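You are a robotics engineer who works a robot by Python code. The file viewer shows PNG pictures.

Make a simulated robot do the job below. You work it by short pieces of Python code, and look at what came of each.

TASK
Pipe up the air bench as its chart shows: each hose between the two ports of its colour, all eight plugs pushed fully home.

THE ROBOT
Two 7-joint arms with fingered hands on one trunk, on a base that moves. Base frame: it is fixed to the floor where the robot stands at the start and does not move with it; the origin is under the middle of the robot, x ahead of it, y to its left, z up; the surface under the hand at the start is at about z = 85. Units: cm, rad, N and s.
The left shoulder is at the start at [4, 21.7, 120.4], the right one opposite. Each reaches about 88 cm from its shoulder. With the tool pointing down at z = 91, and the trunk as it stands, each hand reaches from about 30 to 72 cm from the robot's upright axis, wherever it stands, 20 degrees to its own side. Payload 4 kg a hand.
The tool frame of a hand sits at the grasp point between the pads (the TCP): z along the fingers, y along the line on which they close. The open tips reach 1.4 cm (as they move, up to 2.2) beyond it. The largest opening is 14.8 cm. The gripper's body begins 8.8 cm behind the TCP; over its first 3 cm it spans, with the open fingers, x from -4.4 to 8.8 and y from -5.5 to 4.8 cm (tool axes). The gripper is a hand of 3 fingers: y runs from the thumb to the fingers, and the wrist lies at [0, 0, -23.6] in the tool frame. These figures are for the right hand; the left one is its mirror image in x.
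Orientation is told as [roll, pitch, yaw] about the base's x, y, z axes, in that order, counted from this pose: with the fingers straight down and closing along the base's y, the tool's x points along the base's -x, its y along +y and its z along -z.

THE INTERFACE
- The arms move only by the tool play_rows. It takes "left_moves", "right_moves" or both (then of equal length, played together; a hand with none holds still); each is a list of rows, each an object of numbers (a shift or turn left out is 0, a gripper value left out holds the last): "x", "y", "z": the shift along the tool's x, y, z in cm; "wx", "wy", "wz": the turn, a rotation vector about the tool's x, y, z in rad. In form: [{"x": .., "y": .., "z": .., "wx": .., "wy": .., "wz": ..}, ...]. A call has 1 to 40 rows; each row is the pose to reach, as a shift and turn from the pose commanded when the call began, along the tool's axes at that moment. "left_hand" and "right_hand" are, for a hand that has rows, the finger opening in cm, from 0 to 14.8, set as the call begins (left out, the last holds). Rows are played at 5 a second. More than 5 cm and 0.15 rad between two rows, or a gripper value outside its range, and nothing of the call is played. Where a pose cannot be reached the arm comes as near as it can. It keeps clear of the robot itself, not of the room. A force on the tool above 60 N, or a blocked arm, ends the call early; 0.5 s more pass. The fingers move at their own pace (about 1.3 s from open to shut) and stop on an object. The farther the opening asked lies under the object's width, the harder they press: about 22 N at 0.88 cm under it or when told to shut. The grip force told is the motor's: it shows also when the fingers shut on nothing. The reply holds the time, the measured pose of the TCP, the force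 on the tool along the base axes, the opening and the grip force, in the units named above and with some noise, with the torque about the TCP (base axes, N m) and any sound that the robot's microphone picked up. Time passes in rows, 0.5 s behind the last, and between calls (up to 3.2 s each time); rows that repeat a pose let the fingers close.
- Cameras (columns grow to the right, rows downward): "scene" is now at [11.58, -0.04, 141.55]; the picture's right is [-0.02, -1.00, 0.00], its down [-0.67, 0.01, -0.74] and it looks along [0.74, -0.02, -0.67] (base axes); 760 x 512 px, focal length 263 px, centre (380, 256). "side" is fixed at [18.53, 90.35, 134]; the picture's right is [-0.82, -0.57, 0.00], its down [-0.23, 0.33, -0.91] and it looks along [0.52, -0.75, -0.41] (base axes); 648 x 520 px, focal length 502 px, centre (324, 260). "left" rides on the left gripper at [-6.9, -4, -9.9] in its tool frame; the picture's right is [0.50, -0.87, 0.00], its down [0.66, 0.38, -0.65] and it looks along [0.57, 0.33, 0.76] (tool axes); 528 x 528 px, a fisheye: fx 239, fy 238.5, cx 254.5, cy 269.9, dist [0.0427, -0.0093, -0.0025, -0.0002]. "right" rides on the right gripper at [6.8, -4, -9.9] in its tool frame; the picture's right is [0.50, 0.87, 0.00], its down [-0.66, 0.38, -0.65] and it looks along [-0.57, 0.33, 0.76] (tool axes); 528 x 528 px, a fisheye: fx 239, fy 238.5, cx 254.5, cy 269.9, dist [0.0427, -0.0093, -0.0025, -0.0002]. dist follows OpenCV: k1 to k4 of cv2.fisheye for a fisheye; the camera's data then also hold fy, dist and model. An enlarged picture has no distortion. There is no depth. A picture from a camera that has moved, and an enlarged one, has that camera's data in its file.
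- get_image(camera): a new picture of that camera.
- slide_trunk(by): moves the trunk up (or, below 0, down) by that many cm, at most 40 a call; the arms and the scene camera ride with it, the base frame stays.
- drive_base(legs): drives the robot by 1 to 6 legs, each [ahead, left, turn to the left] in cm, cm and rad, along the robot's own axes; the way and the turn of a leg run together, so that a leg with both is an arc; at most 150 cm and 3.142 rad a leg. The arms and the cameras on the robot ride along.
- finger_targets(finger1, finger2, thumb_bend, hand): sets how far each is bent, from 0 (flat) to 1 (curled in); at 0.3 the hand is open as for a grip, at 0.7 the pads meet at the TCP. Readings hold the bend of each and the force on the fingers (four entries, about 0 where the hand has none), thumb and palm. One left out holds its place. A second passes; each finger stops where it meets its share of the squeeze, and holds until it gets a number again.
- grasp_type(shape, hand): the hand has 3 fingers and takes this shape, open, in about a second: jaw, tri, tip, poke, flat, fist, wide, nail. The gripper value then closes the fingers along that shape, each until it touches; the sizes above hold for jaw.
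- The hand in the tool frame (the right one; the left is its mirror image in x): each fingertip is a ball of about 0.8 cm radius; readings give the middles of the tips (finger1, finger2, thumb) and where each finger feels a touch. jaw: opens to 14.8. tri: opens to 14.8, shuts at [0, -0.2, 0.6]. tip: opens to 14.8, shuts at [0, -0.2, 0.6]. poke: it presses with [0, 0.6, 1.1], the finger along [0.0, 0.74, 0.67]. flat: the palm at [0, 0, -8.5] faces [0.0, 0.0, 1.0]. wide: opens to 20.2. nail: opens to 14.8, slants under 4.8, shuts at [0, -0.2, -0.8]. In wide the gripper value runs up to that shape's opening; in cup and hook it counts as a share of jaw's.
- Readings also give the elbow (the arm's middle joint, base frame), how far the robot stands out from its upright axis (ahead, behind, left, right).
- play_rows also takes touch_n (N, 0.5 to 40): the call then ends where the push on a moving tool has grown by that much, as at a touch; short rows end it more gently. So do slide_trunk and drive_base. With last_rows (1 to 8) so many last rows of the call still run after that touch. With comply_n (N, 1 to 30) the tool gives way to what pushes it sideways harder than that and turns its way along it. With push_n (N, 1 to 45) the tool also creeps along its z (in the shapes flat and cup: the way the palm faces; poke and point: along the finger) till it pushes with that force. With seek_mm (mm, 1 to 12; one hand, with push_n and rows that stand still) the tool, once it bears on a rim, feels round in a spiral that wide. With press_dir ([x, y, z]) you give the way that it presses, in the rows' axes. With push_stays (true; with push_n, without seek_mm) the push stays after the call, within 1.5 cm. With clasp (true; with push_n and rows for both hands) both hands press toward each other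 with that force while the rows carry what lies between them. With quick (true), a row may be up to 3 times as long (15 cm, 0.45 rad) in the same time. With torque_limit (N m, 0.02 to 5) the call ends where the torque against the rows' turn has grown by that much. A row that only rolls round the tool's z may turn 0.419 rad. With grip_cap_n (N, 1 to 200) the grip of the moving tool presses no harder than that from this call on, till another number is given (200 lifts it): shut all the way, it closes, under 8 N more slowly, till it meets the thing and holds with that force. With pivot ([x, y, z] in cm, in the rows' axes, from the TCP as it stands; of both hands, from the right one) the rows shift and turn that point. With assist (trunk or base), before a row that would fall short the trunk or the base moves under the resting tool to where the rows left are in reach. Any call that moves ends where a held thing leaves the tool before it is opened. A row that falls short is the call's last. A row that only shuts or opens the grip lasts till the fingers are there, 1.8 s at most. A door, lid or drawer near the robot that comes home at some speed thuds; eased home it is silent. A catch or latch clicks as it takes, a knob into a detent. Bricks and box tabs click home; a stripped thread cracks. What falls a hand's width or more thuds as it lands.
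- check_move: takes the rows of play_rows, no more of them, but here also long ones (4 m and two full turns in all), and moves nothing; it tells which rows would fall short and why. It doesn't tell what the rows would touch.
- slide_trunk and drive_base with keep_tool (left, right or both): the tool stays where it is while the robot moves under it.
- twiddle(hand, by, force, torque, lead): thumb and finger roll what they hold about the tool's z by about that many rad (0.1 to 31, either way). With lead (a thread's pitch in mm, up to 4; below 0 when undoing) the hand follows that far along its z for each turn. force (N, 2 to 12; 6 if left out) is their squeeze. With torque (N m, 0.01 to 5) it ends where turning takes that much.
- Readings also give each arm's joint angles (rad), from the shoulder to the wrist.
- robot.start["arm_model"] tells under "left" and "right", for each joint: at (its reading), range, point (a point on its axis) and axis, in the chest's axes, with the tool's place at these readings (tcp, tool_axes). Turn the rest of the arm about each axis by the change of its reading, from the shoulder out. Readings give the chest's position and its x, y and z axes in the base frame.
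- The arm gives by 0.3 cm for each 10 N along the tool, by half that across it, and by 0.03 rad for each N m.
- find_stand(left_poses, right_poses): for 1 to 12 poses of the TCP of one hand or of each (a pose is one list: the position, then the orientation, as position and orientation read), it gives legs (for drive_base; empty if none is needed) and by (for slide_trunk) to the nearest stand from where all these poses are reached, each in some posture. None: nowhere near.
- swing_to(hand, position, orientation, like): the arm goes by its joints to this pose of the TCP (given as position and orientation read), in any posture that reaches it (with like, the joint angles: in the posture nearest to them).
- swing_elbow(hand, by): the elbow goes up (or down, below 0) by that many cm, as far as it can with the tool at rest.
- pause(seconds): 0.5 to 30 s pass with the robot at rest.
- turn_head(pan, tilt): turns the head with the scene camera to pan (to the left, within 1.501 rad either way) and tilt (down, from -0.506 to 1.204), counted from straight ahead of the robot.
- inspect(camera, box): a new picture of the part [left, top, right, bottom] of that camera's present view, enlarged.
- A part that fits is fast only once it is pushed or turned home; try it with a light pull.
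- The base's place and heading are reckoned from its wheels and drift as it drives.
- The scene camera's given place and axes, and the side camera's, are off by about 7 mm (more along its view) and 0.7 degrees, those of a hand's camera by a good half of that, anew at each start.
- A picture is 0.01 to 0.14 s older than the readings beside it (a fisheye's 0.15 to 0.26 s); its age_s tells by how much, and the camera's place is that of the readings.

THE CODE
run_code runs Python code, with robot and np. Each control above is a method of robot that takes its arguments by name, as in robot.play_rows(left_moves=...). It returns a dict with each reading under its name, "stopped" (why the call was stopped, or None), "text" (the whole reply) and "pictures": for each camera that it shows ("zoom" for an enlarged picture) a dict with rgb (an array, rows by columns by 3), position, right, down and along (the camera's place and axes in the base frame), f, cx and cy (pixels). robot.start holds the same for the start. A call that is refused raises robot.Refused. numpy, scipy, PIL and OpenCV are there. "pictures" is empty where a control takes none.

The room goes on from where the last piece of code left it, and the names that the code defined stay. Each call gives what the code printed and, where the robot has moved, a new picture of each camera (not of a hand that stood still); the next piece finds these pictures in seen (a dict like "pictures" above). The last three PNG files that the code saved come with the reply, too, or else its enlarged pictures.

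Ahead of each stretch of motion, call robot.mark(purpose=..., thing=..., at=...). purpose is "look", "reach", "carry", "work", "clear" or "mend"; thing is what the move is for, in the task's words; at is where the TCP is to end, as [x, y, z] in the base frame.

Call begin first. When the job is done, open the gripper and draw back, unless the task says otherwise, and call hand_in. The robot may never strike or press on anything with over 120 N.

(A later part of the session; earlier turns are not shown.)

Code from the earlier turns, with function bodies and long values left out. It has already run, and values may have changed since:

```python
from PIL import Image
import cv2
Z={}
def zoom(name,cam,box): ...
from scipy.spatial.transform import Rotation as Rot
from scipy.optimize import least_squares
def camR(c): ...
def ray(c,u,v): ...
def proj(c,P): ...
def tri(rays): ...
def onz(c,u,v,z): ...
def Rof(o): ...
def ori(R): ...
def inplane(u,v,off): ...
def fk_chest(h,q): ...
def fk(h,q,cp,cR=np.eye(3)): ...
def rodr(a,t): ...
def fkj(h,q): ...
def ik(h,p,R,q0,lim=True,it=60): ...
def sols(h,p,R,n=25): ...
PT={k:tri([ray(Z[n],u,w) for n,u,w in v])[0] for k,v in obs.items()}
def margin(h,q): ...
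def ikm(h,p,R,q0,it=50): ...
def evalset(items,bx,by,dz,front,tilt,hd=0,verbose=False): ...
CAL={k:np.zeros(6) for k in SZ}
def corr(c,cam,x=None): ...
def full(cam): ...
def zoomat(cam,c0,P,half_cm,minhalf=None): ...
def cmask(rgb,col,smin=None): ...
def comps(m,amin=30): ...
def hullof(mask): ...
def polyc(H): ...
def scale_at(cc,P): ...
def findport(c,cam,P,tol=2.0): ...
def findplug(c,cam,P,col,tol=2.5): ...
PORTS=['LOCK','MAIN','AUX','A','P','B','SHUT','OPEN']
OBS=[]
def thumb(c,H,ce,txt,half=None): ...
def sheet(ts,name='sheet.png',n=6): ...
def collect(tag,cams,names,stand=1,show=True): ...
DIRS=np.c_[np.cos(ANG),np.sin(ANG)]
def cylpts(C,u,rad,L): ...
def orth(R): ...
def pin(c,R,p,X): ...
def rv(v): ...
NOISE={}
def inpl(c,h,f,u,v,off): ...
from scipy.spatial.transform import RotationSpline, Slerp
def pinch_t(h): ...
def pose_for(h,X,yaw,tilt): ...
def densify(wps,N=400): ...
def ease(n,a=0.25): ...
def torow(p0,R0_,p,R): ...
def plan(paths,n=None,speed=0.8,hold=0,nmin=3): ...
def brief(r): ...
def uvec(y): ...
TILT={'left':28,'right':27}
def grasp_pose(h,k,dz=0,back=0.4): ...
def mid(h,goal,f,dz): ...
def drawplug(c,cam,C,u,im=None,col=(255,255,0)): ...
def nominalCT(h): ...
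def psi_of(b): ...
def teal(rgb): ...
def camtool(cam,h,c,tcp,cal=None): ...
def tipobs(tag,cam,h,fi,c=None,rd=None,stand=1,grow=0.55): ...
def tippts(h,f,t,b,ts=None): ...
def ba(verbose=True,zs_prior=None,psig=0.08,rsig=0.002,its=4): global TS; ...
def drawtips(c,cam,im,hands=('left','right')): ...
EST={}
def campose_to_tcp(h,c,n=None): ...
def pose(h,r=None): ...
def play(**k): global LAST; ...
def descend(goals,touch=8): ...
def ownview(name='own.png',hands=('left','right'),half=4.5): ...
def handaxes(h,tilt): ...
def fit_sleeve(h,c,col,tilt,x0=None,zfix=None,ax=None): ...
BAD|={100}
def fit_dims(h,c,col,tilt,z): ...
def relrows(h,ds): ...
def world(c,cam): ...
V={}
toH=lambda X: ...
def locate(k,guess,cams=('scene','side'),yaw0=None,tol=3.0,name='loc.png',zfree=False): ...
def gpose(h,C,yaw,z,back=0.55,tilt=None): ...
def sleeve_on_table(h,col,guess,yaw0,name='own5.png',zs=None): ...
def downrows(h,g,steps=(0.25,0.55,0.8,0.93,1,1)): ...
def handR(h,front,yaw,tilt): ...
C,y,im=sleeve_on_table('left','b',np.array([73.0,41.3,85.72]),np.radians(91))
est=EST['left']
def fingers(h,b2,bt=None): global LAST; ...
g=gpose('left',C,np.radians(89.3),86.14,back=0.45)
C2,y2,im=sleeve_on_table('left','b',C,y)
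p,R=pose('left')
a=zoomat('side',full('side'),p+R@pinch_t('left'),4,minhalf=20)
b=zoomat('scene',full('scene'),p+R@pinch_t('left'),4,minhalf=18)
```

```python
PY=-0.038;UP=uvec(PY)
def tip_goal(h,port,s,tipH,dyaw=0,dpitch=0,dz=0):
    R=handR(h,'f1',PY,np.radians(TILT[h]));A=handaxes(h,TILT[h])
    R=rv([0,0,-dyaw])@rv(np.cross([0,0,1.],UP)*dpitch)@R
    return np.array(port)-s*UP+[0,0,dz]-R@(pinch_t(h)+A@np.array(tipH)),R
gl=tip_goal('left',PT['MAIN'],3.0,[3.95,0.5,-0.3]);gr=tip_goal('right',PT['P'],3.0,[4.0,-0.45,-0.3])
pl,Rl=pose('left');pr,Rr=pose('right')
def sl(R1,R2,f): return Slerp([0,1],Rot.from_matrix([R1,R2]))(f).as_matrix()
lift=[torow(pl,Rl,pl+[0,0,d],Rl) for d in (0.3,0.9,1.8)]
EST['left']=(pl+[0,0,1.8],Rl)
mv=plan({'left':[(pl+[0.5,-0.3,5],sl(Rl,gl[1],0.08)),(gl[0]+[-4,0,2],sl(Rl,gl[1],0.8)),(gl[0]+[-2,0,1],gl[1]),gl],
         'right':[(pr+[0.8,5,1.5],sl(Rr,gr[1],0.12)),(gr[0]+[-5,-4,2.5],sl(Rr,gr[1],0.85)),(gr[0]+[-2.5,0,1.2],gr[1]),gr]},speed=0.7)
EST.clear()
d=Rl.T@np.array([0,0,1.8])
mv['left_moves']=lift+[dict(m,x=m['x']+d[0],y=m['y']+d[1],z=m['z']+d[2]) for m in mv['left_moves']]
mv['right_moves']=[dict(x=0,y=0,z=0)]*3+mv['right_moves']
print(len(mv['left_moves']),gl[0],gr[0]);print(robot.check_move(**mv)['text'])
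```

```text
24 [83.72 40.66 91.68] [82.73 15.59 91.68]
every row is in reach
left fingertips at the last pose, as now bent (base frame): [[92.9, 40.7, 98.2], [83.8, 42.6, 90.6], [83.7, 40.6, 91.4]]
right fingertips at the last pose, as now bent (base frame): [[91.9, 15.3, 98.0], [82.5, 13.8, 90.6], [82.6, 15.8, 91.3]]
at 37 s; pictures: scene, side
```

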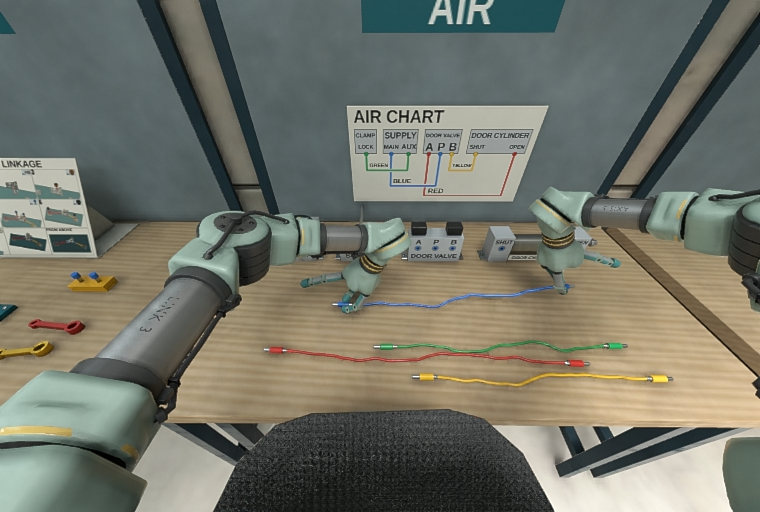

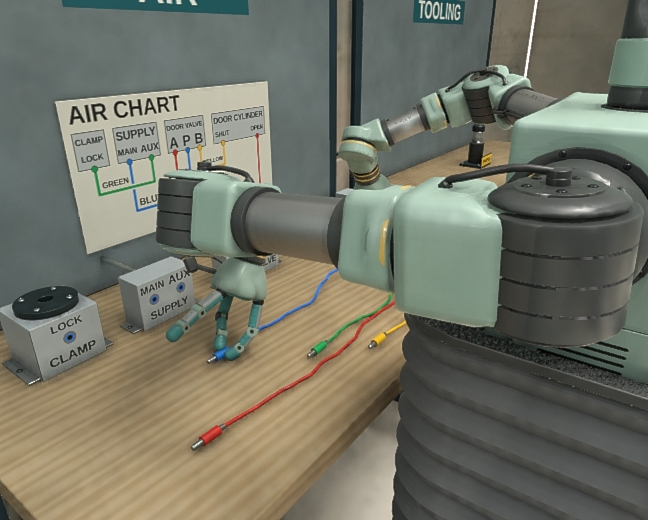

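```python
robot.mark(purpose='carry',thing='blue hose',at=[float(v) for v in gl[0]])
r=play(**mv)
```

```text
t 42.7 stopped: None
left tcp [83.55 40.94 91.77] pinch [83.02 40.92 90.8 ] F [-0.1, 0.2, -0.2]  T [-0.02, -0.02, 0.01] q [ 1.57  0.36 -1.84  1.5  -2.39  1.26 -1.15] elb [57.88, 65.43, 120.42]
    bend [0.01, 0.63, 0.74] ff [0.0, 8.3, 0.0, 0.0, 8.3, 0.0] tips [[-9.8, 5.64, -1.38], [1.32, 1.36, 0.97], [0.03, -0.23, 0.3]] grip 7.9
right tcp [82.63 15.6  91.69] pinch [82.08 15.62 90.73] F [-0.3, -0.4, -0.2]  T [-0.03, 0.0, -0.02] q [ 1.72  0.52 -2.08  1.6  -2.26  1.11 -1.07] elb [55.6, -3.97, 124.29]
    bend [0.0, 0.64, 0.72] ff [0.0, 8.5, 0.0, 0.0, 8.7, 0.0] tips [[9.69, 5.58, -1.38], [-1.2, 1.43, 0.97], [0.02, -0.24, 0.4]] grip 8.3
  > left_touch: [-, [1.05, 0.84, 1.01], [0.49, -0.18, 1.07]]
  > right_touch: [-, [-0.94, 0.93, 0.96], [-0.4, -0.27, 1.07]]
  > left joints allow a turn about the tool's z of: [2.094, -4.538]
  > right joints allow a turn about the tool's z of: [4.712, -2.094]
at 43 s; pictures: scene, right, left, side
```

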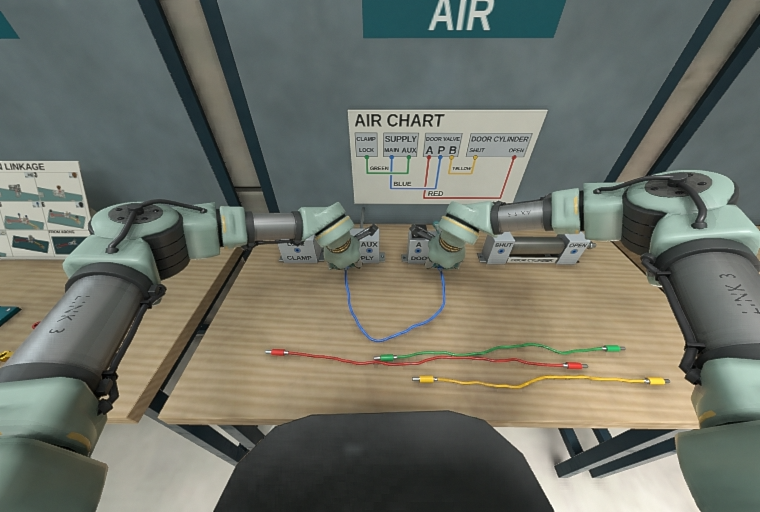

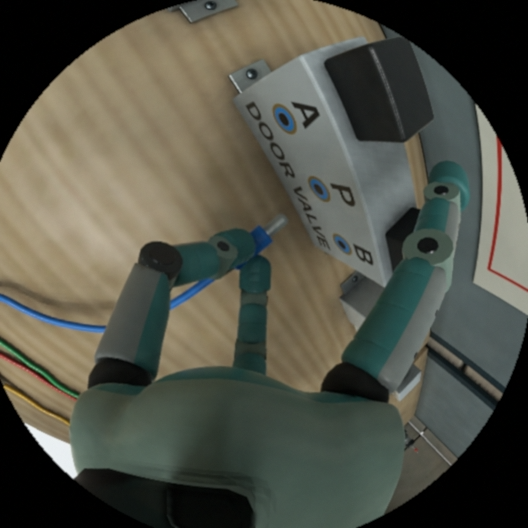

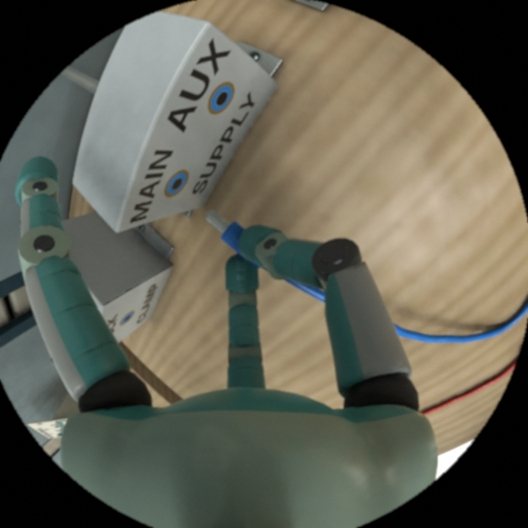

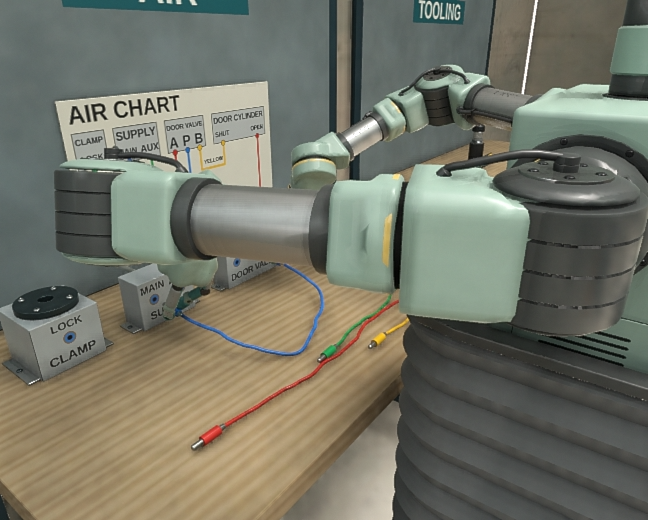

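```python
def tipview(hands,name,ahead=3.5,half=5.2):
    ims=[]
    for h in hands:
        c0=full(h);p,R=campose_to_tcp(h,c0);c=zoomat(h,c0,p+R@(pinch_t(h)+handaxes(h,TILT[h])@[ahead,0,-0.3]),half);Z['tip_'+h]=c;ims.append(c['rgb'])
    Image.fromarray(np.hstack(ims)).save(name)
tipview(('left','right'),'t1.png')
ims=[]
for h,k in [('left','MAIN'),('right','P')]:
    a=zoomat('side',full('side'),PT[k]-3*UP,6,minhalf=20);V[h,'side']=a;ims.append(a['rgb'])
Image.fromarray(np.hstack(ims)).save('t2.png')
```

```text
at 43 s; pictures: t1.png, t2.png
```

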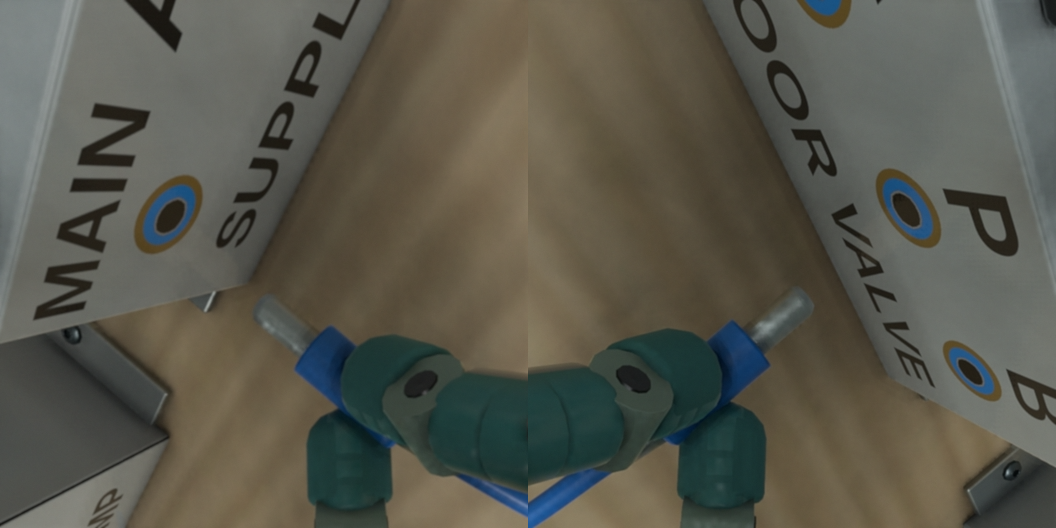

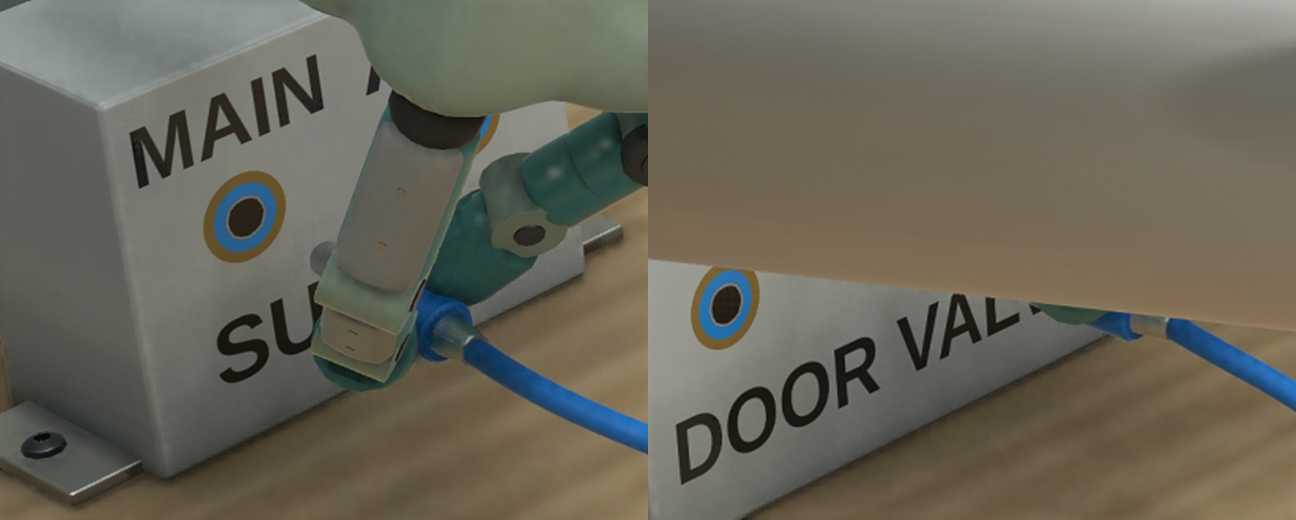

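```python
SPR=0.385;SPL=1.62
D32=np.c_[np.cos(np.arange(32)*np.pi/16),np.sin(np.arange(32)*np.pi/16)]
CA2=np.arange(48)*np.pi/24
def revpts(F,u,prof):
    a=np.cross(u,[0.02,0.03,1.]);a/=np.linalg.norm(a);b=np.cross(u,a);ring=np.outer(np.cos(CA2),a)+np.outer(np.sin(CA2),b)
    return np.vstack([F+u*s+ring*r for s,r in prof])
SLV=[(0,0.62),(-0.05,0.66),(-2.8,0.66),(-2.85,0.62)]
def spig(): return [(0,SPR),(SPL-0.22,SPR),(SPL-0.08,SPR-0.07),(SPL,SPR-0.18)]
def dirH(yaw,pit): return np.array([np.cos(yaw)*np.cos(pit),np.sin(yaw)*np.cos(pit),np.sin(pit)])
def sample(img,q):
    from scipy.ndimage import map_coordinates as mc
    return np.stack([mc(img[...,k],[q[...,1]-0.5,q[...,0]-0.5],order=1,mode='nearest') for k in range(img.shape[2])],-1)
def edge_model(F,u,p):
    # silhouette points and outward 3D normals as seen from p
    out=[]
    v=p-F;v=v-u*(v@u);dist=np.linalg.norm(v);v=v/dist;w=np.cross(u,v)
    for part,rad,ss in [(0,0.66,np.linspace(-2.7,-0.15,18)),(1,SPR,np.linspace(0.25,SPL-0.35,8))]:
        ca=rad/dist;sa=np.sqrt(1-ca*ca)
        for sg in(1,-1):
            n=v*ca+sg*w*sa
            for s in ss: out.append((part,F+u*s+n*rad,n))
    for s0,sgn,rad,part,angs in [(0,1,0.65,0,np.radians([-70,-55,-40,40,55,70])),(-2.85,-1,0.65,0,np.radians([-70,-55,-40,40,55,70]))]:
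        facing=((p-(F+u*s0))@u)*sgn>0
        for a in angs:
            n=(-v if facing else v)*np.cos(a)+w*np.sin(a)
            if facing and abs(a)<0.8: continue
            out.append((2,F+u*s0+n*rad,u*sgn))
    for a in (-0.12,0,0.12):
        facing=((p-(F+u*SPL))@u)>0
        out.append((3,F+u*(SPL-0.02)+w*a+(-v if facing else v)*0.2,u))
    return out
def edge_fit(views,toF,x0,col,prior=None,iters=(14,8,4,3),free=None):
    x=np.array(x0,float);labs=[];occs=[]
    for c,R,p in views:
        rgb=np.ascontiguousarray(c['rgb']);labs.append(cv2.GaussianBlur(cv2.cvtColor(rgb,cv2.COLOR_RGB2LAB).astype(np.float32),(0,0),1.0)*[0.5,1,1])
        hsv=cv2.cvtColor(cv2.GaussianBlur(rgb,(0,0),1.0),cv2.COLOR_RGB2HSV);m=((hsv[...,0]>=45)&(hsv[...,0]<=99)&(hsv[...,1]>28)).astype(np.uint8)
        if col=='g': m&=1-cv2.dilate(((hsv[...,0]>=55)&(hsv[...,0]<=78)&(hsv[...,1]>120)).astype(np.uint8),np.ones((5,5),np.uint8))
        occs.append(cv2.dilate(cv2.morphologyEx(m,cv2.MORPH_OPEN,np.ones((9,9),np.uint8)),np.ones((11,11),np.uint8)))
    for rngpx in iters:
        meas=[]
        for (c,R,p),lab,occ in zip(views,labs,occs):
            F,u=toF(x);em=edge_model(F,u,p);X=np.array([e[1] for e in em]);N=np.array([e[2] for e in em]);q=pin(c,R,p,X);n=pin(c,R,p,X+N*0.05)-q
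            ax=pin(c,R,p,X+u*0.05)-q;ax/=np.linalg.norm(ax,axis=1)[:,None];side=np.array([e[0]<2 for e in em])
            n=np.where(side[:,None],n-ax*(n*ax).sum(1)[:,None],n);n/=np.linalg.norm(n,axis=1)[:,None]
            t=np.arange(-rngpx-1,rngpx+1.01,0.25);S=sample(lab,q[:,None]+n[:,None]*t[None,:,None]);G=np.linalg.norm(S[:,8:]-S[:,:-8],axis=2);tt=t[4:-4]
            Gw=G*np.exp(-(tt/(1.5*rngpx))**2);j=Gw.argmax(1)
            W=np.clip(G-0.6*G[np.arange(len(j)),j][:,None],0,None)*(np.abs(tt[None]-tt[j][:,None])<=2.5);te=(W*tt).sum(1)/np.maximum(W.sum(1),1e-6)
            qe=q+n*te[:,None];ii=np.round(qe).astype(int);ins=(ii[:,0]>2)&(ii[:,1]>2)&(ii[:,0]<occ.shape[1]-2)&(ii[:,1]<occ.shape[0]-2);ii=ii.clip(0,[occ.shape[1]-1,occ.shape[0]-1])
            ok=ins&(occ[ii[:,1],ii[:,0]]==0)&(G[np.arange(len(j)),j]>3)
            meas.append((qe,n,ok,[e[0] for e in em]))
        def f(xx):
            F,u=toF(xx);o=[]
            for (c,R,p),(qe,n,ok,parts) in zip(views,meas):
                em=edge_model(F,u,p)
                if len(em)!=len(qe): em=edge_model(*toF(x),p)
                o.append((((pin(c,R,p,np.array([e[1] for e in em]))-qe)*n).sum(1))[ok])
            return np.concatenate(o+([prior(xx)] if prior else []))
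        s=least_squares(f,x,loss='cauchy',f_scale=max(0.7,rngpx/6));x=s.x
    ims=[]
    for (c,R,p),(qe,n,ok,parts) in zip(views,meas):
        im=np.ascontiguousarray(c['rgb']).copy();F,u=toF(x)
        for prof in (SLV,spig()): cv2.polylines(im,[cv2.convexHull(np.round((pin(c,R,p,revpts(F,u,prof))-.5)*8).astype(np.int32))],True,(255,255,0),1,cv2.LINE_AA,3)
        for q in qe[ok]: cv2.circle(im,tuple(np.round(q-.5).astype(int).tolist()),1,(255,0,255),-1)
        ims.append(im)
    try: sd=np.sqrt(np.diag(np.linalg.inv(s.jac.T@s.jac)))*0.7
    except Exception: sd=x*0
    return x,sd,np.median(np.abs(s.fun)),ims
def heldview(h,half=3.4):
    c0=full(h);p,R=campose_to_tcp(h,c0);return zoomat(h,c0,p+R@(pinch_t(h)+handaxes(h,TILT[h])@[1.8,0.5 if h=='left' else -0.5,-0.3]),half)
def held_fit(h,col,c=None,x0=None,prior=None):
    c=c or heldview(h);A=handaxes(h,TILT[h]);p,R=camtool(h,h,c,None)
    toF=lambda x:(pinch_t(h)+A@x[:3],A@dirH(x[3],x[4]))
    x0=[2.45,0.5 if h=='left' else -0.5,-0.3,0,0] if x0 is None else x0
    x,sd,res,ims=edge_fit([(c,R,p)],toF,x0,col,prior,iters=(30,14,7,4,3))
    print(h,'front',x[:3],'yaw,pitch',np.degrees(x[3:]),'tip',x[:3]+dirH(*x[3:])*SPL,'sd',sd[:3],np.degrees(sd[3:]),'res',round(res,2))
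    return x,ims[0],c
xl,il,cl=held_fit('left','b');xr,ir,cr=held_fit('right','b')
Image.fromarray(np.hstack([il,ir])).save('f1.png')
```

```text
left front [ 2.05 -0.25  1.08] yaw,pitch [-4.19  6.5 ] tip [ 3.65 -0.37  1.26] sd [0.14 0.31 0.52] [1.4  2.92] res 0.25
right front [ 2.36 -0.47 -0.15] yaw,pitch [4.69 4.94] tip [ 3.96 -0.34 -0.01] sd [0.01 0.02 0.03] [0.52 0.82] res 0.29
at 43 s; pictures: f1.png
```

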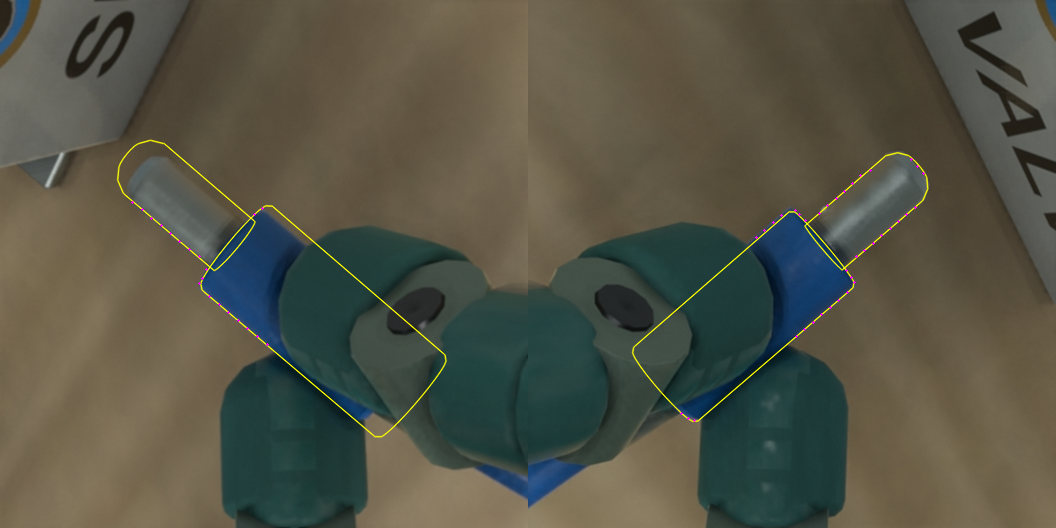

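```python
import re,inspect as I
_edge_fit_src=None
def edge_fit(views,toF,x0,col,prior=None,iters=(14,8,4,3),spfree=True):
    x=np.array(x0,float);labs=[];occs=[]
    for c,R,p in views:
        rgb=np.ascontiguousarray(c['rgb']);labs.append(cv2.GaussianBlur(cv2.cvtColor(rgb,cv2.COLOR_RGB2LAB).astype(np.float32),(0,0),1.0)*[0.5,1,1])
        hsv=cv2.cvtColor(cv2.GaussianBlur(rgb,(0,0),1.0),cv2.COLOR_RGB2HSV);m=((hsv[...,0]>=40)&(hsv[...,0]<=99)&(hsv[...,1]>25)).astype(np.uint8)
        if col=='g': m&=1-cv2.dilate(((hsv[...,0]>=50)&(hsv[...,0]<=77)&(hsv[...,1]>120)).astype(np.uint8),np.ones((5,5),np.uint8))
        occs.append(cv2.dilate(cv2.morphologyEx(m,cv2.MORPH_OPEN,np.ones((9,9),np.uint8)),np.ones((11,11),np.uint8)))
    for rngpx in iters:
        meas=[]
        for vi,((c,R,p),lab,occ) in enumerate(zip(views,labs,occs)):
            F,u=toF(x);em=edge_model(F,u,p);X=np.array([e[1] for e in em]);N=np.array([e[2] for e in em]);q=pin(c,R,p,X);n=pin(c,R,p,X+N*0.05)-q
            parts=np.array([e[0] for e in em]);ax=pin(c,R,p,X+u*0.05)-q;ax/=np.linalg.norm(ax,axis=1)[:,None];side=parts<2
            n=np.where(side[:,None],n-ax*(n*ax).sum(1)[:,None],n);n/=np.linalg.norm(n,axis=1)[:,None]
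            t=np.arange(-rngpx-1,rngpx+1.01,0.25);S=sample(lab,q[:,None]+n[:,None]*t[None,:,None]);G=np.linalg.norm(S[:,8:]-S[:,:-8],axis=2);tt=t[4:-4]
            Gw=G*np.exp(-(tt/(1.5*rngpx))**2);j=Gw.argmax(1)
            W=np.clip(G-0.6*G[np.arange(len(j)),j][:,None],0,None)*(np.abs(tt[None]-tt[j][:,None])<=2.5);te=(W*tt).sum(1)/np.maximum(W.sum(1),1e-6)
            qe=q+n*te[:,None];ii=np.round(qe).astype(int);ins=(ii[:,0]>2)&(ii[:,1]>2)&(ii[:,0]<occ.shape[1]-2)&(ii[:,1]<occ.shape[0]-2);ii=ii.clip(0,[occ.shape[1]-1,occ.shape[0]-1])
            fr=occ[ii[:,1],ii[:,0]]==0
            if vi==0 and spfree: fr|=(parts==1)|(parts==3)
            meas.append((qe,n,ins&fr&(G[np.arange(len(j)),j]>2.5),parts))
        def f(xx):
            F,u=toF(xx);o=[]
            for (c,R,p),(qe,n,ok,parts) in zip(views,meas):
                em=edge_model(F,u,p)
                if len(em)!=len(qe): em=edge_model(*toF(x),p)
                o.append((((pin(c,R,p,np.array([e[1] for e in em]))-qe)*n).sum(1))[ok])
            return np.concatenate(o+([prior(xx)] if prior else []))
        s=least_squares(f,x,loss='soft_l1' if rngpx>6 else 'cauchy',f_scale=max(0.7,rngpx/6));x=s.x
    ims=[]
    for (c,R,p),(qe,n,ok,parts) in zip(views,meas):
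        im=np.ascontiguousarray(c['rgb']).copy();F,u=toF(x)
        for prof in (SLV,spig()): cv2.polylines(im,[cv2.convexHull(np.round((pin(c,R,p,revpts(F,u,prof))-.5)*8).astype(np.int32))],True,(255,255,0),1,cv2.LINE_AA,3)
        for q in qe[ok]: cv2.circle(im,tuple(np.round(q-.5).astype(int).tolist()),1,(255,0,255),-1)
        ims.append(im)
    try: sd=np.sqrt(np.diag(np.linalg.inv(s.jac.T@s.jac)))*0.7
    except Exception: sd=x*0
    return x,sd,np.median(np.abs(s.fun)),ims
def held_fit(h,col,c=None,x0=None):
    c=c or heldview(h);A=handaxes(h,TILT[h]);p,R=camtool(h,h,c,None)
    toF=lambda x:(pinch_t(h)+A@x[:3],A@dirH(x[3],x[4]))
    x0=np.array([2.45,0.5 if h=='left' else -0.5,-0.25,0,0.05] if x0 is None else x0,float)
    # start from the two front corners of the coloured sleeve
    m0=cv2.morphologyEx(cmask(c['rgb'],col),cv2.MORPH_CLOSE,np.ones((3,3),np.uint8));F,u=toF(x0);q=pin(c,R,p,np.array([F-u*0.5,F+u*0.5]))
    cs=comps(m0,1200);H=hullof(min(cs,key=lambda a:np.linalg.norm(a[2]-q[0]))[0]);d=q[1]-q[0];a0=np.arctan2(d[1],d[0])
    D=np.c_[np.cos(a0+np.radians([-60,-35,35,60])),np.sin(a0+np.radians([-60,-35,35,60]))];sup=(H@D.T).max(0)
    s=least_squares(lambda v:(pin(c,R,p,revpts(*toF(np.r_[v,x0[2:]]),SLV))@D.T).max(0)-sup,x0[:2]);x1=np.r_[s.x,x0[2:]]
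    x,_,_,_=edge_fit([(c,R,p)],toF,x1,col,lambda x:np.array([(x[2]-x1[2])*200,(x[3]-x1[3])*30,(x[4]-x1[4])*30]),iters=(14,8))
    x,sd,res,ims=edge_fit([(c,R,p)],toF,x,col,lambda x:np.array([(x[2]-x1[2])*2]),iters=(6,4,3))
    print(h,'front',x[:3],'yaw,pitch',np.degrees(x[3:]),'tip',x[:3]+dirH(*x[3:])*SPL,'sd',sd[:3],np.degrees(sd[3:]),'res',round(res,2))
    return x,ims[0],c
xl,il,cl=held_fit('left','b');xr,ir,cr=held_fit('right','b')
# ports
for i,o in enumerate(OBS):
    if o['name']=='bL' and False: pass
new=collect('pre_b',['left','right','scene','side'],PORTS)
Image.fromarray(np.hstack([il,ir])).save('f1.png')
```

```text
left front [ 2.41  0.5  -0.14] yaw,pitch [-1.91  4.05] tip [ 4.02  0.45 -0.02] sd [0.04 0.06 0.11] [0.81 1.09] res 0.39
right front [ 2.36 -0.47 -0.15] yaw,pitch [4.71 4.93] tip [ 3.96 -0.34 -0.01] sd [0.01 0.02 0.03] [0.53 0.83] res 0.31
at 43 s; pictures: sheet.png, f1.png
```

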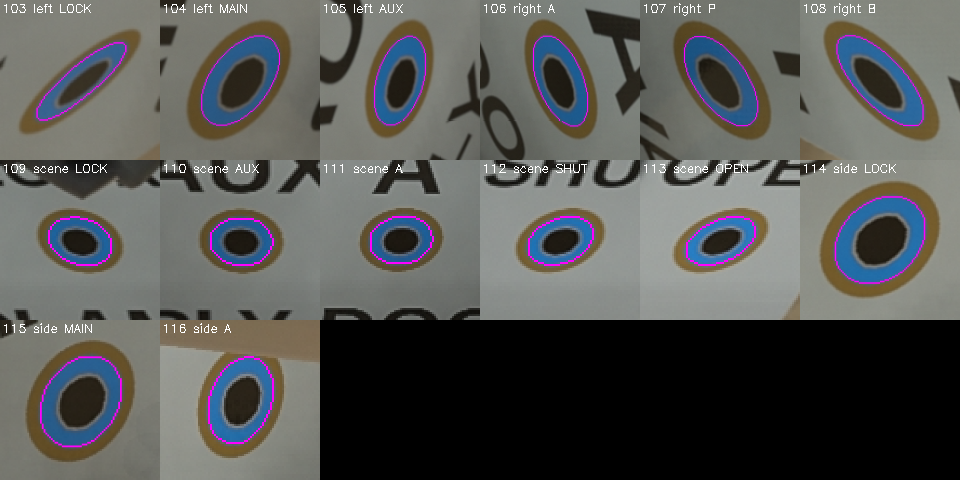

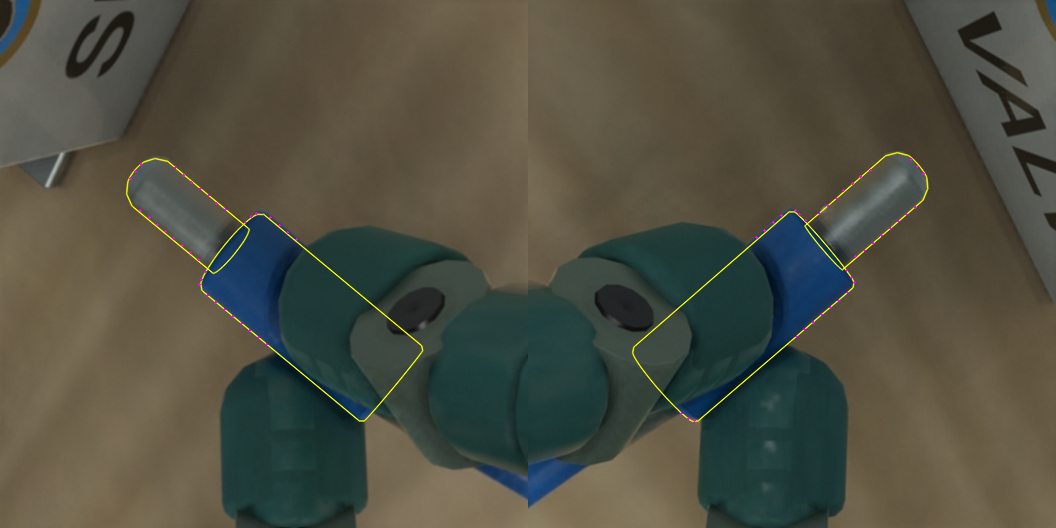

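```python
BAD|={116}
ba(psig=0.12)
for t in NOISE:
    if t[0] in('pre_b','grasp_b'): print(t,NOISE[t][:3],NOISE[t][3:]*1000)
def ringpts(P,r): 
    a=np.cross(UP,[0,0,1.]);return P+r*(np.outer(np.cos(CA2),a)+np.outer(np.sin(CA2),[0,0,1.]))
def truecam(o):
    R=orth(camR(o['c']));p=np.array(o['c']['position']);n=NOISE[(o['tag'],o['cam'])];p=p+n[:3];R=rv(n[3:])@R
    return p+R@CAL[o['cam']][:3],R@rv(CAL[o['cam']][3:])
for o in OBS:
    if o['name'] in PORTS and o['cam'] in('left','right') and o['tag'] in('pre_b','hov_b'):
        p,R=truecam(o);sup=(o['H']@DIRS.T).max(0);wd=sup[:8]+sup[8:]
        def f(v):
            s=(pin(o['c'],R,p,ringpts(PT[o['name']],v[0]))@DIRS.T).max(0);return s[:8]+s[8:]+v[1]-wd
        s=least_squares(f,[0.75,0]);print(o['tag'],o['cam'],o['name'],np.round(s.x,3).tolist(),np.abs(s.fun).max().round(2))
for h,x in [('left',xl),('right',xr)]:
    EST[h]=campose_to_tcp(h,full(h),NOISE[('pre_b',h)]);p,R=EST[h];A=handaxes(h,TILT[h])
    F=p+R@(pinch_t(h)+A@x[:3]);u=R@A@dirH(*x[3:]);T=F+u*SPL;k={'left':'MAIN','right':'P'}[h]
    print(h,'tip-port (along,left,up)',np.array([UP,np.cross([0,0,1],UP),[0,0,1]])@(T-PT[k]),'dir',np.degrees([np.arctan2(u[1],u[0])-PY,np.arcsin(u[2])]))
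    cc=world(V[h,'side'],'side');im=cc['rgb'].copy();
    for pts in [revpts(F,u,SLV),revpts(F,u,spig()),revpts(F,u,[(-2.85,0.5),(-3.85,0.38)]),ringpts(PT['MAIN' if h=='left' else 'A'],0.75)]:
        cv2.polylines(im,[cv2.convexHull(np.round(pin(cc,camR(cc),cc['position'],pts)-.5).astype(np.int32))],True,(255,255,0),1)
    V[h,'ov']=im
Image.fromarray(np.hstack([V['left','ov'],V['right','ov']])).save('f2.png')
```

```text
scene [-0.25  0.45 -1.19] [0.54 0.25 0.29] sd [0.11 0.11 0.1 ] [0.1  0.09 0.08]
side [ 0.32 -0.07  0.14] [0.18 0.3  0.39] sd [0.18 0.11 0.17] [0.06 0.11 0.08]
left [ 0.27  0.5  -0.02] [-0.3   0.28 -0.21] sd [0.04 0.05 0.04] [0.13 0.09 0.09]
right [ 0.51  0.53 -0.87] [ 0.06 -0.17  0.04] sd [0.04 0.05 0.04] [0.11 0.1  0.09]
{0: array([ 0.17, -0.05,  0.01])} [90.44 85.71  0.64  2.74] [0.07 0.06 0.01 0.02] tip [ 0.97  0.97  0.81 -0.02  0.22]
A [89.4  20.08 90.44]  [0.06 0.05]
AUX [89.96 34.86 90.44]  [0.06 0.05]
B [89.    9.7  90.44]  [0.06 0.05]
LOCK [90.79 56.82 90.44]  [0.07 0.07]
MAIN [90.19 40.85 90.44]  [0.06 0.05]
OPEN [ 87.6  -27.02  90.44]  [0.09 0.1 ]
P [89.2  14.89 90.44]  [0.06 0.05]
SHUT [88.43 -5.07 90.44]  [0.07 0.07]
bL [77.06 40.35 85.71] 85.8 [0.06 0.05]
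bR [ 73.34 -15.89  85.71] -93.7 [0.07 0.07]
gL [60.24 30.9  85.71] 88.4 [0.05 0.05]
gR [ 58.82 -21.46  85.71] -91.4 [0.08 0.08]
rL [60.2  56.   85.71] 85.5 [0.07 0.06]
rR [ 55.06 -10.19  85.71] -94.8 [0.07 0.07]
yL [53.13 22.88 85.71] 87.9 [0.05 0.05]
yR [ 51.29 -25.44  85.71] -92.1 [0.08 0.09]
rms 0.2545475267349516 []
('grasp_b', 'left') [-0.16 -0.02  0.05] [-0.09  0.61 -0.24]
('grasp_b', 'right') [-0.07 -0.05  0.04] [-0.25  0.54 -0.17]
('pre_b', 'left') [-0.03  0.07 -0.03] [-0.74  0.17  0.41]
('pre_b', 'right') [ 0.06  0.06 -0.04] [ 0.5  -0.12  0.24]
('pre_b', 'scene') [-0.   -0.02  0.01] [-0.06 -0.02 -0.16]
hov_b left MAIN [0.816, -2.148] 0.94
hov_b left AUX [0.783, 0.999] 0.48
pre_b left LOCK [0.787, -0.464] 0.6
pre_b left MAIN [0.797, -0.144] 0.25
pre_b left AUX [0.793, 0.111] 0.63
pre_b right A [0.802, -0.407] 0.63
pre_b right P [0.809, -1.049] 0.59
pre_b right B [0.808, -0.519] 0.99
left tip-port (along,left,up) [-3.05  0.15  0.22] dir [-1.62  4.21]
right tip-port (along,left,up) [-3.22  0.07  0.33] dir [4.97 5.02]
at 43 s; pictures: f2.png
```

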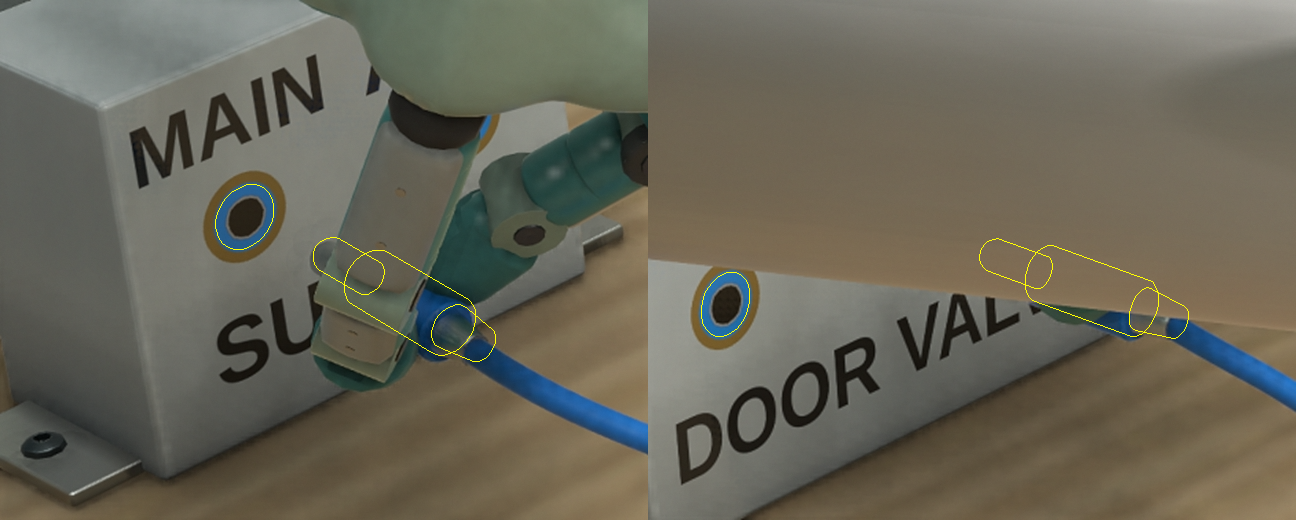

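```python
h='left';p,R=EST[h];A=handaxes(h,TILT[h]);F=p+R@(pinch_t(h)+A@xl[:3]);u=R@A@dirH(*xl[3:])
a=zoomat('side',full('side'),F-u*0.5,3.5,minhalf=18);cc=world(a,'side')
ims=[cc['rgb'].copy(),cc['rgb'].copy()]
for pts in [revpts(F,u,SLV),revpts(F,u,spig()),revpts(F,u,[(-2.85,0.5),(-3.85,0.38)]),ringpts(PT['MAIN'],0.8)]:
    cv2.polylines(ims[1],[cv2.convexHull(np.round(pin(cc,camR(cc),cc['position'],pts)-.5).astype(np.int32))],True,(255,255,0),1)
ims[1]=drawtips(a,'side',ims[1],('left',))
Image.fromarray((np.hstack(ims)/255.)**0.7*255 if False else ((np.hstack(ims)/255.)**0.7*255).astype(np.uint8)).save('f3.png');print(scale_at(cc,F))
Image.fromarray(((np.hstack([cl['rgb'],cr['rgb']])/255.)**0.6*255).astype(np.uint8)).resize((1584,792)).save('f4.png')
```

```text
76.88800209176915
at 43 s; pictures: f3.png, f4.png
```

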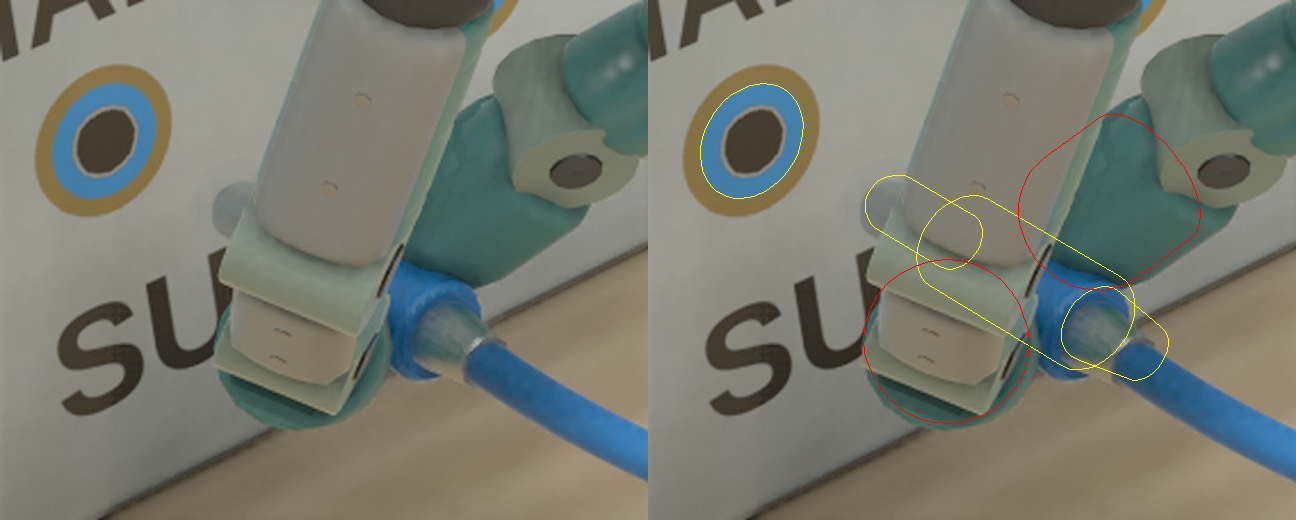

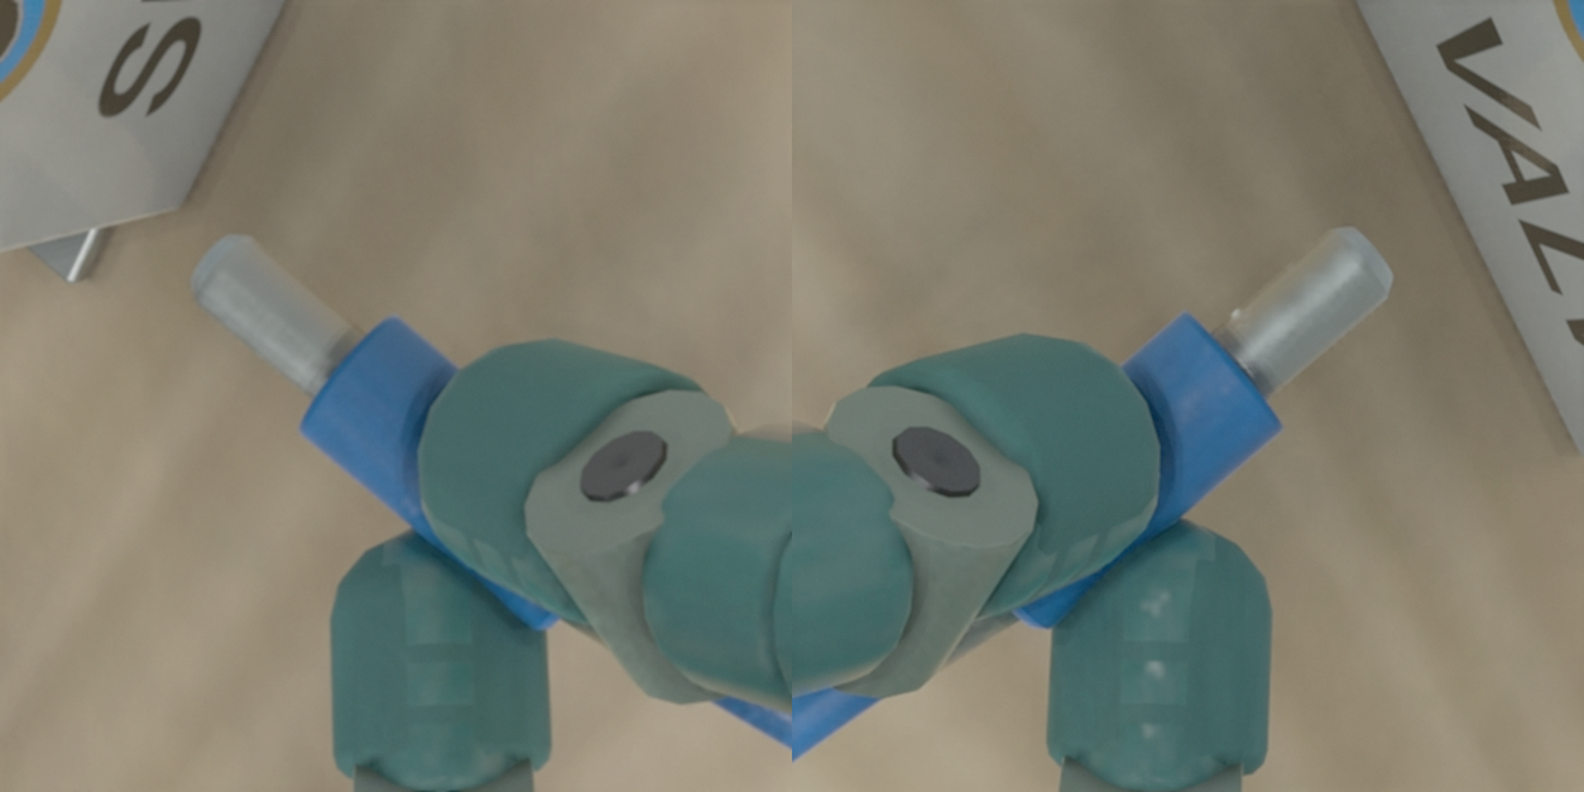

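```python
def debias(h,x,d=0.1):
    A=handaxes(h,TILT[h]);pc=A.T@(camtool(h,h,None,None)[0]-pinch_t(h));x=x.copy();v=x[:3]-pc;x[:3]+=d*v/np.linalg.norm(v);return x
def plug_world(h,x,tcp=None):
    p,R=tcp or pose(h);A=handaxes(h,TILT[h]);F=p+R@(pinch_t(h)+A@x[:3]);u=R@A@dirH(*x[3:]);return F+u*SPL,u
def align_goal(h,x,port,s,gain=1.0):
    p,R=pose(h);T,u=plug_world(h,x);ax=np.cross(u,UP);dR=rv(ax/np.linalg.norm(ax)*np.arcsin(np.linalg.norm(ax))*gain)
    R2=dR@R;return np.array(port)-s*UP-dR@(T-p),R2
PB3=np.array([UP,np.cross([0,0,1],UP),[0,0,1]])
XL,XR=debias('left',xl),debias('right',xr)
gl=align_goal('left',XL,PT['MAIN'],0.7);gr=align_goal('right',XR,PT['P'],0.7)
mv=plan({'left':[gl],'right':[gr]},n=5)
print(robot.check_move(**mv)['text'])
robot.mark(purpose='carry',thing='blue hose',at=[float(v) for v in gl[0]])
r=play(**mv)
```

```text
every row is in reach
left fingertips at the last pose, as now bent (base frame): [[95.8, 40.5, 97.7], [86.1, 42.2, 90.6], [86.1, 40.2, 91.5]]
right fingertips at the last pose, as now bent (base frame): [[95.0, 14.6, 97.2], [85.1, 13.9, 90.7], [85.3, 16.0, 91.4]]
t 44.1 stopped: None
left tcp [86.07 40.45 91.81] pinch [85.47 40.42 90.89] F [-0.2, -0.2, 0.8]  T [-0.01, 0.01, 0.01] q [ 1.56  0.29 -1.82  1.28 -2.23  1.28 -1.32] elb [58.48, 62.64, 120.04]
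    bend [0.01, 0.63, 0.74] ff [0.0, 8.4, 0.1, 0.0, 8.3, 0.1] tips [[-9.8, 5.64, -1.38], [1.32, 1.36, 0.97], [0.03, -0.23, 0.3]] grip 8.9
right tcp [85.34 15.72 91.72] pinch [84.71 15.79 90.82] F [-0.4, -0.5, -0.7]  T [-0.03, -0.04, -0.04] q [ 1.7   0.42 -2.06  1.36 -2.07  1.16 -1.24] elb [56.95, -0.63, 123.88]
    bend [0.0, 0.64, 0.72] ff [0.0, 8.5, 0.0, 0.0, 8.7, 0.0] tips [[9.69, 5.58, -1.38], [-1.2, 1.43, 0.97], [-0.03, -0.28, 0.19]] grip 8.1
  > left_touch: [-, [1.08, 0.92, 1.05], [0.46, -0.2, 1.08]]
  > right_touch: [-, [-0.9, 0.9, 0.9], [-0.43, -0.13, 1.13]]
  > left joints allow a turn about the tool's z of: [1.745, -4.712]
  > right joints allow a turn about the tool's z of: [4.712, -1.745]
at 44 s; pictures: scene, right, left, side
```

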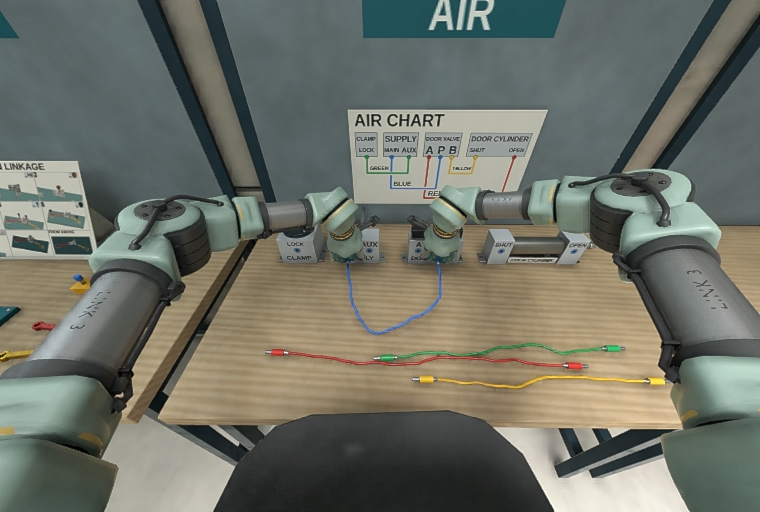

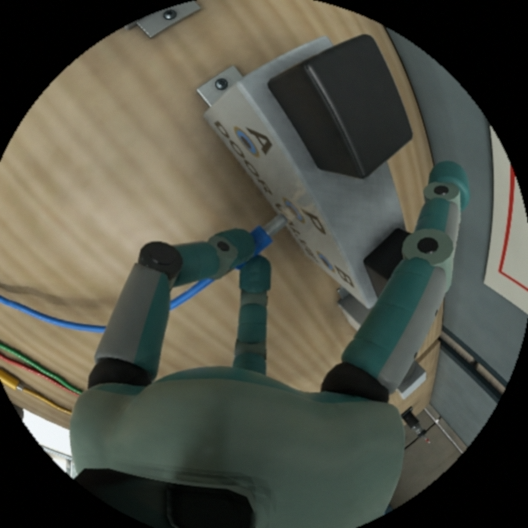

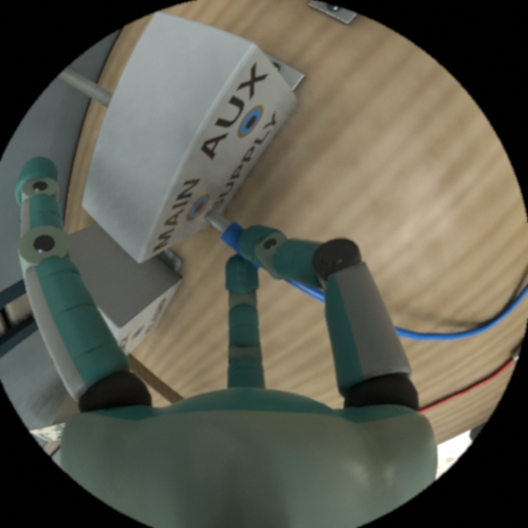

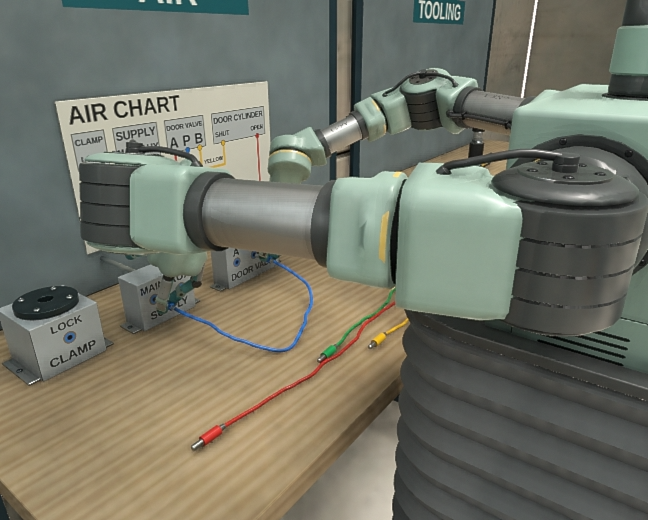

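```python
def portfix(h,names,psig=0.15,rsig=0.002,show=None):
    c0=full(h);obs_=[];ts=[]
    for k in names:
        c=zoomat(h,c0,PT[k],2.5)
        if c is None: continue
        b=findport(c,h,PT[k],1.5)
        if b is None: continue
        obs_.append((k,c,(b[2]@DIRS.T).max(0),scale_at(corr(c,h),PT[k])));ts.append(thumb(c,b[2],b[1],h+' '+k))
    R0c=orth(camR(c0));p0=np.array(c0['position'])
    def f(n):
        R=rv(n[3:])@R0c;p=p0+n[:3]+R@CAL[h][:3];R=R@rv(CAL[h][3:]);o=[]
        for k,c,sup,sc in obs_:
            d=(pin(c,R,p,ringpts(PT[k],0.8))@DIRS.T).max(0)-sup;wc=1/(0.03*sc) if k==names[0] else 1/(0.08*sc)
            o+=[(d[:8]-d[8:])/2*wc,(d[:8]+d[8:]-0.4)/1.5]
        return np.r_[np.concatenate(o),n[:3]/psig,n[3:]/rsig]
    s=least_squares(f,np.zeros(6),loss='soft_l1');EST[h]=campose_to_tcp(h,c0,s.x)
    print(h,'ports',[o[0] for o in obs_],'pose fix',s.x[:3],s.x[3:]*1000,'res',round(np.sqrt(np.mean(s.fun**2)),2))
    return ts
def status(h,col,names,x0=None):
    ts=portfix(h,names);x,im,c=held_fit(h,col,x0=x0);X=debias(h,x);T,u=plug_world(h,X)
    print('   tip-port (along,left,up)',PB3@(T-PT[names[0]]),'dir',np.degrees([np.arctan2(u[1],u[0])-PY,np.arcsin(u[2])]))
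    return x,X,im,ts
xl,XL,il,t1=status('left','b',['MAIN','AUX'],xl);xr,XR,ir,t2=status('right','b',['P','A','B'],xr)
sheet(t1+t2,'p1.png',5);Image.fromarray(np.hstack([il,ir])).save('f5.png')
```

```text
left ports ['MAIN', 'AUX'] pose fix [-0.04 -0.   -0.02] [0.24 0.14 0.87] res 0.5
left front [ 2.34  0.41 -0.15] yaw,pitch [-0.47 -4.85] tip [ 3.95  0.39 -0.28] sd [0.02 0.03 0.05] [0.5  0.64] res 0.17
   tip-port (along,left,up) [-0.85 -0.2  -0.1 ] dir [ 0.92 -8.95]
right ports ['P', 'A', 'B'] pose fix [-0.01  0.04  0.09] [-0.17  0.82  1.16] res 0.4
right front [ 2.37 -0.47 -0.14] yaw,pitch [5.   5.47] tip [ 3.98 -0.33  0.01] sd [0.01 0.02 0.03] [0.58 0.92] res 0.29
   tip-port (along,left,up) [-0.67  0.03  0.02] dir [0.37 0.55]
at 44 s; pictures: p1.png, f5.png
```

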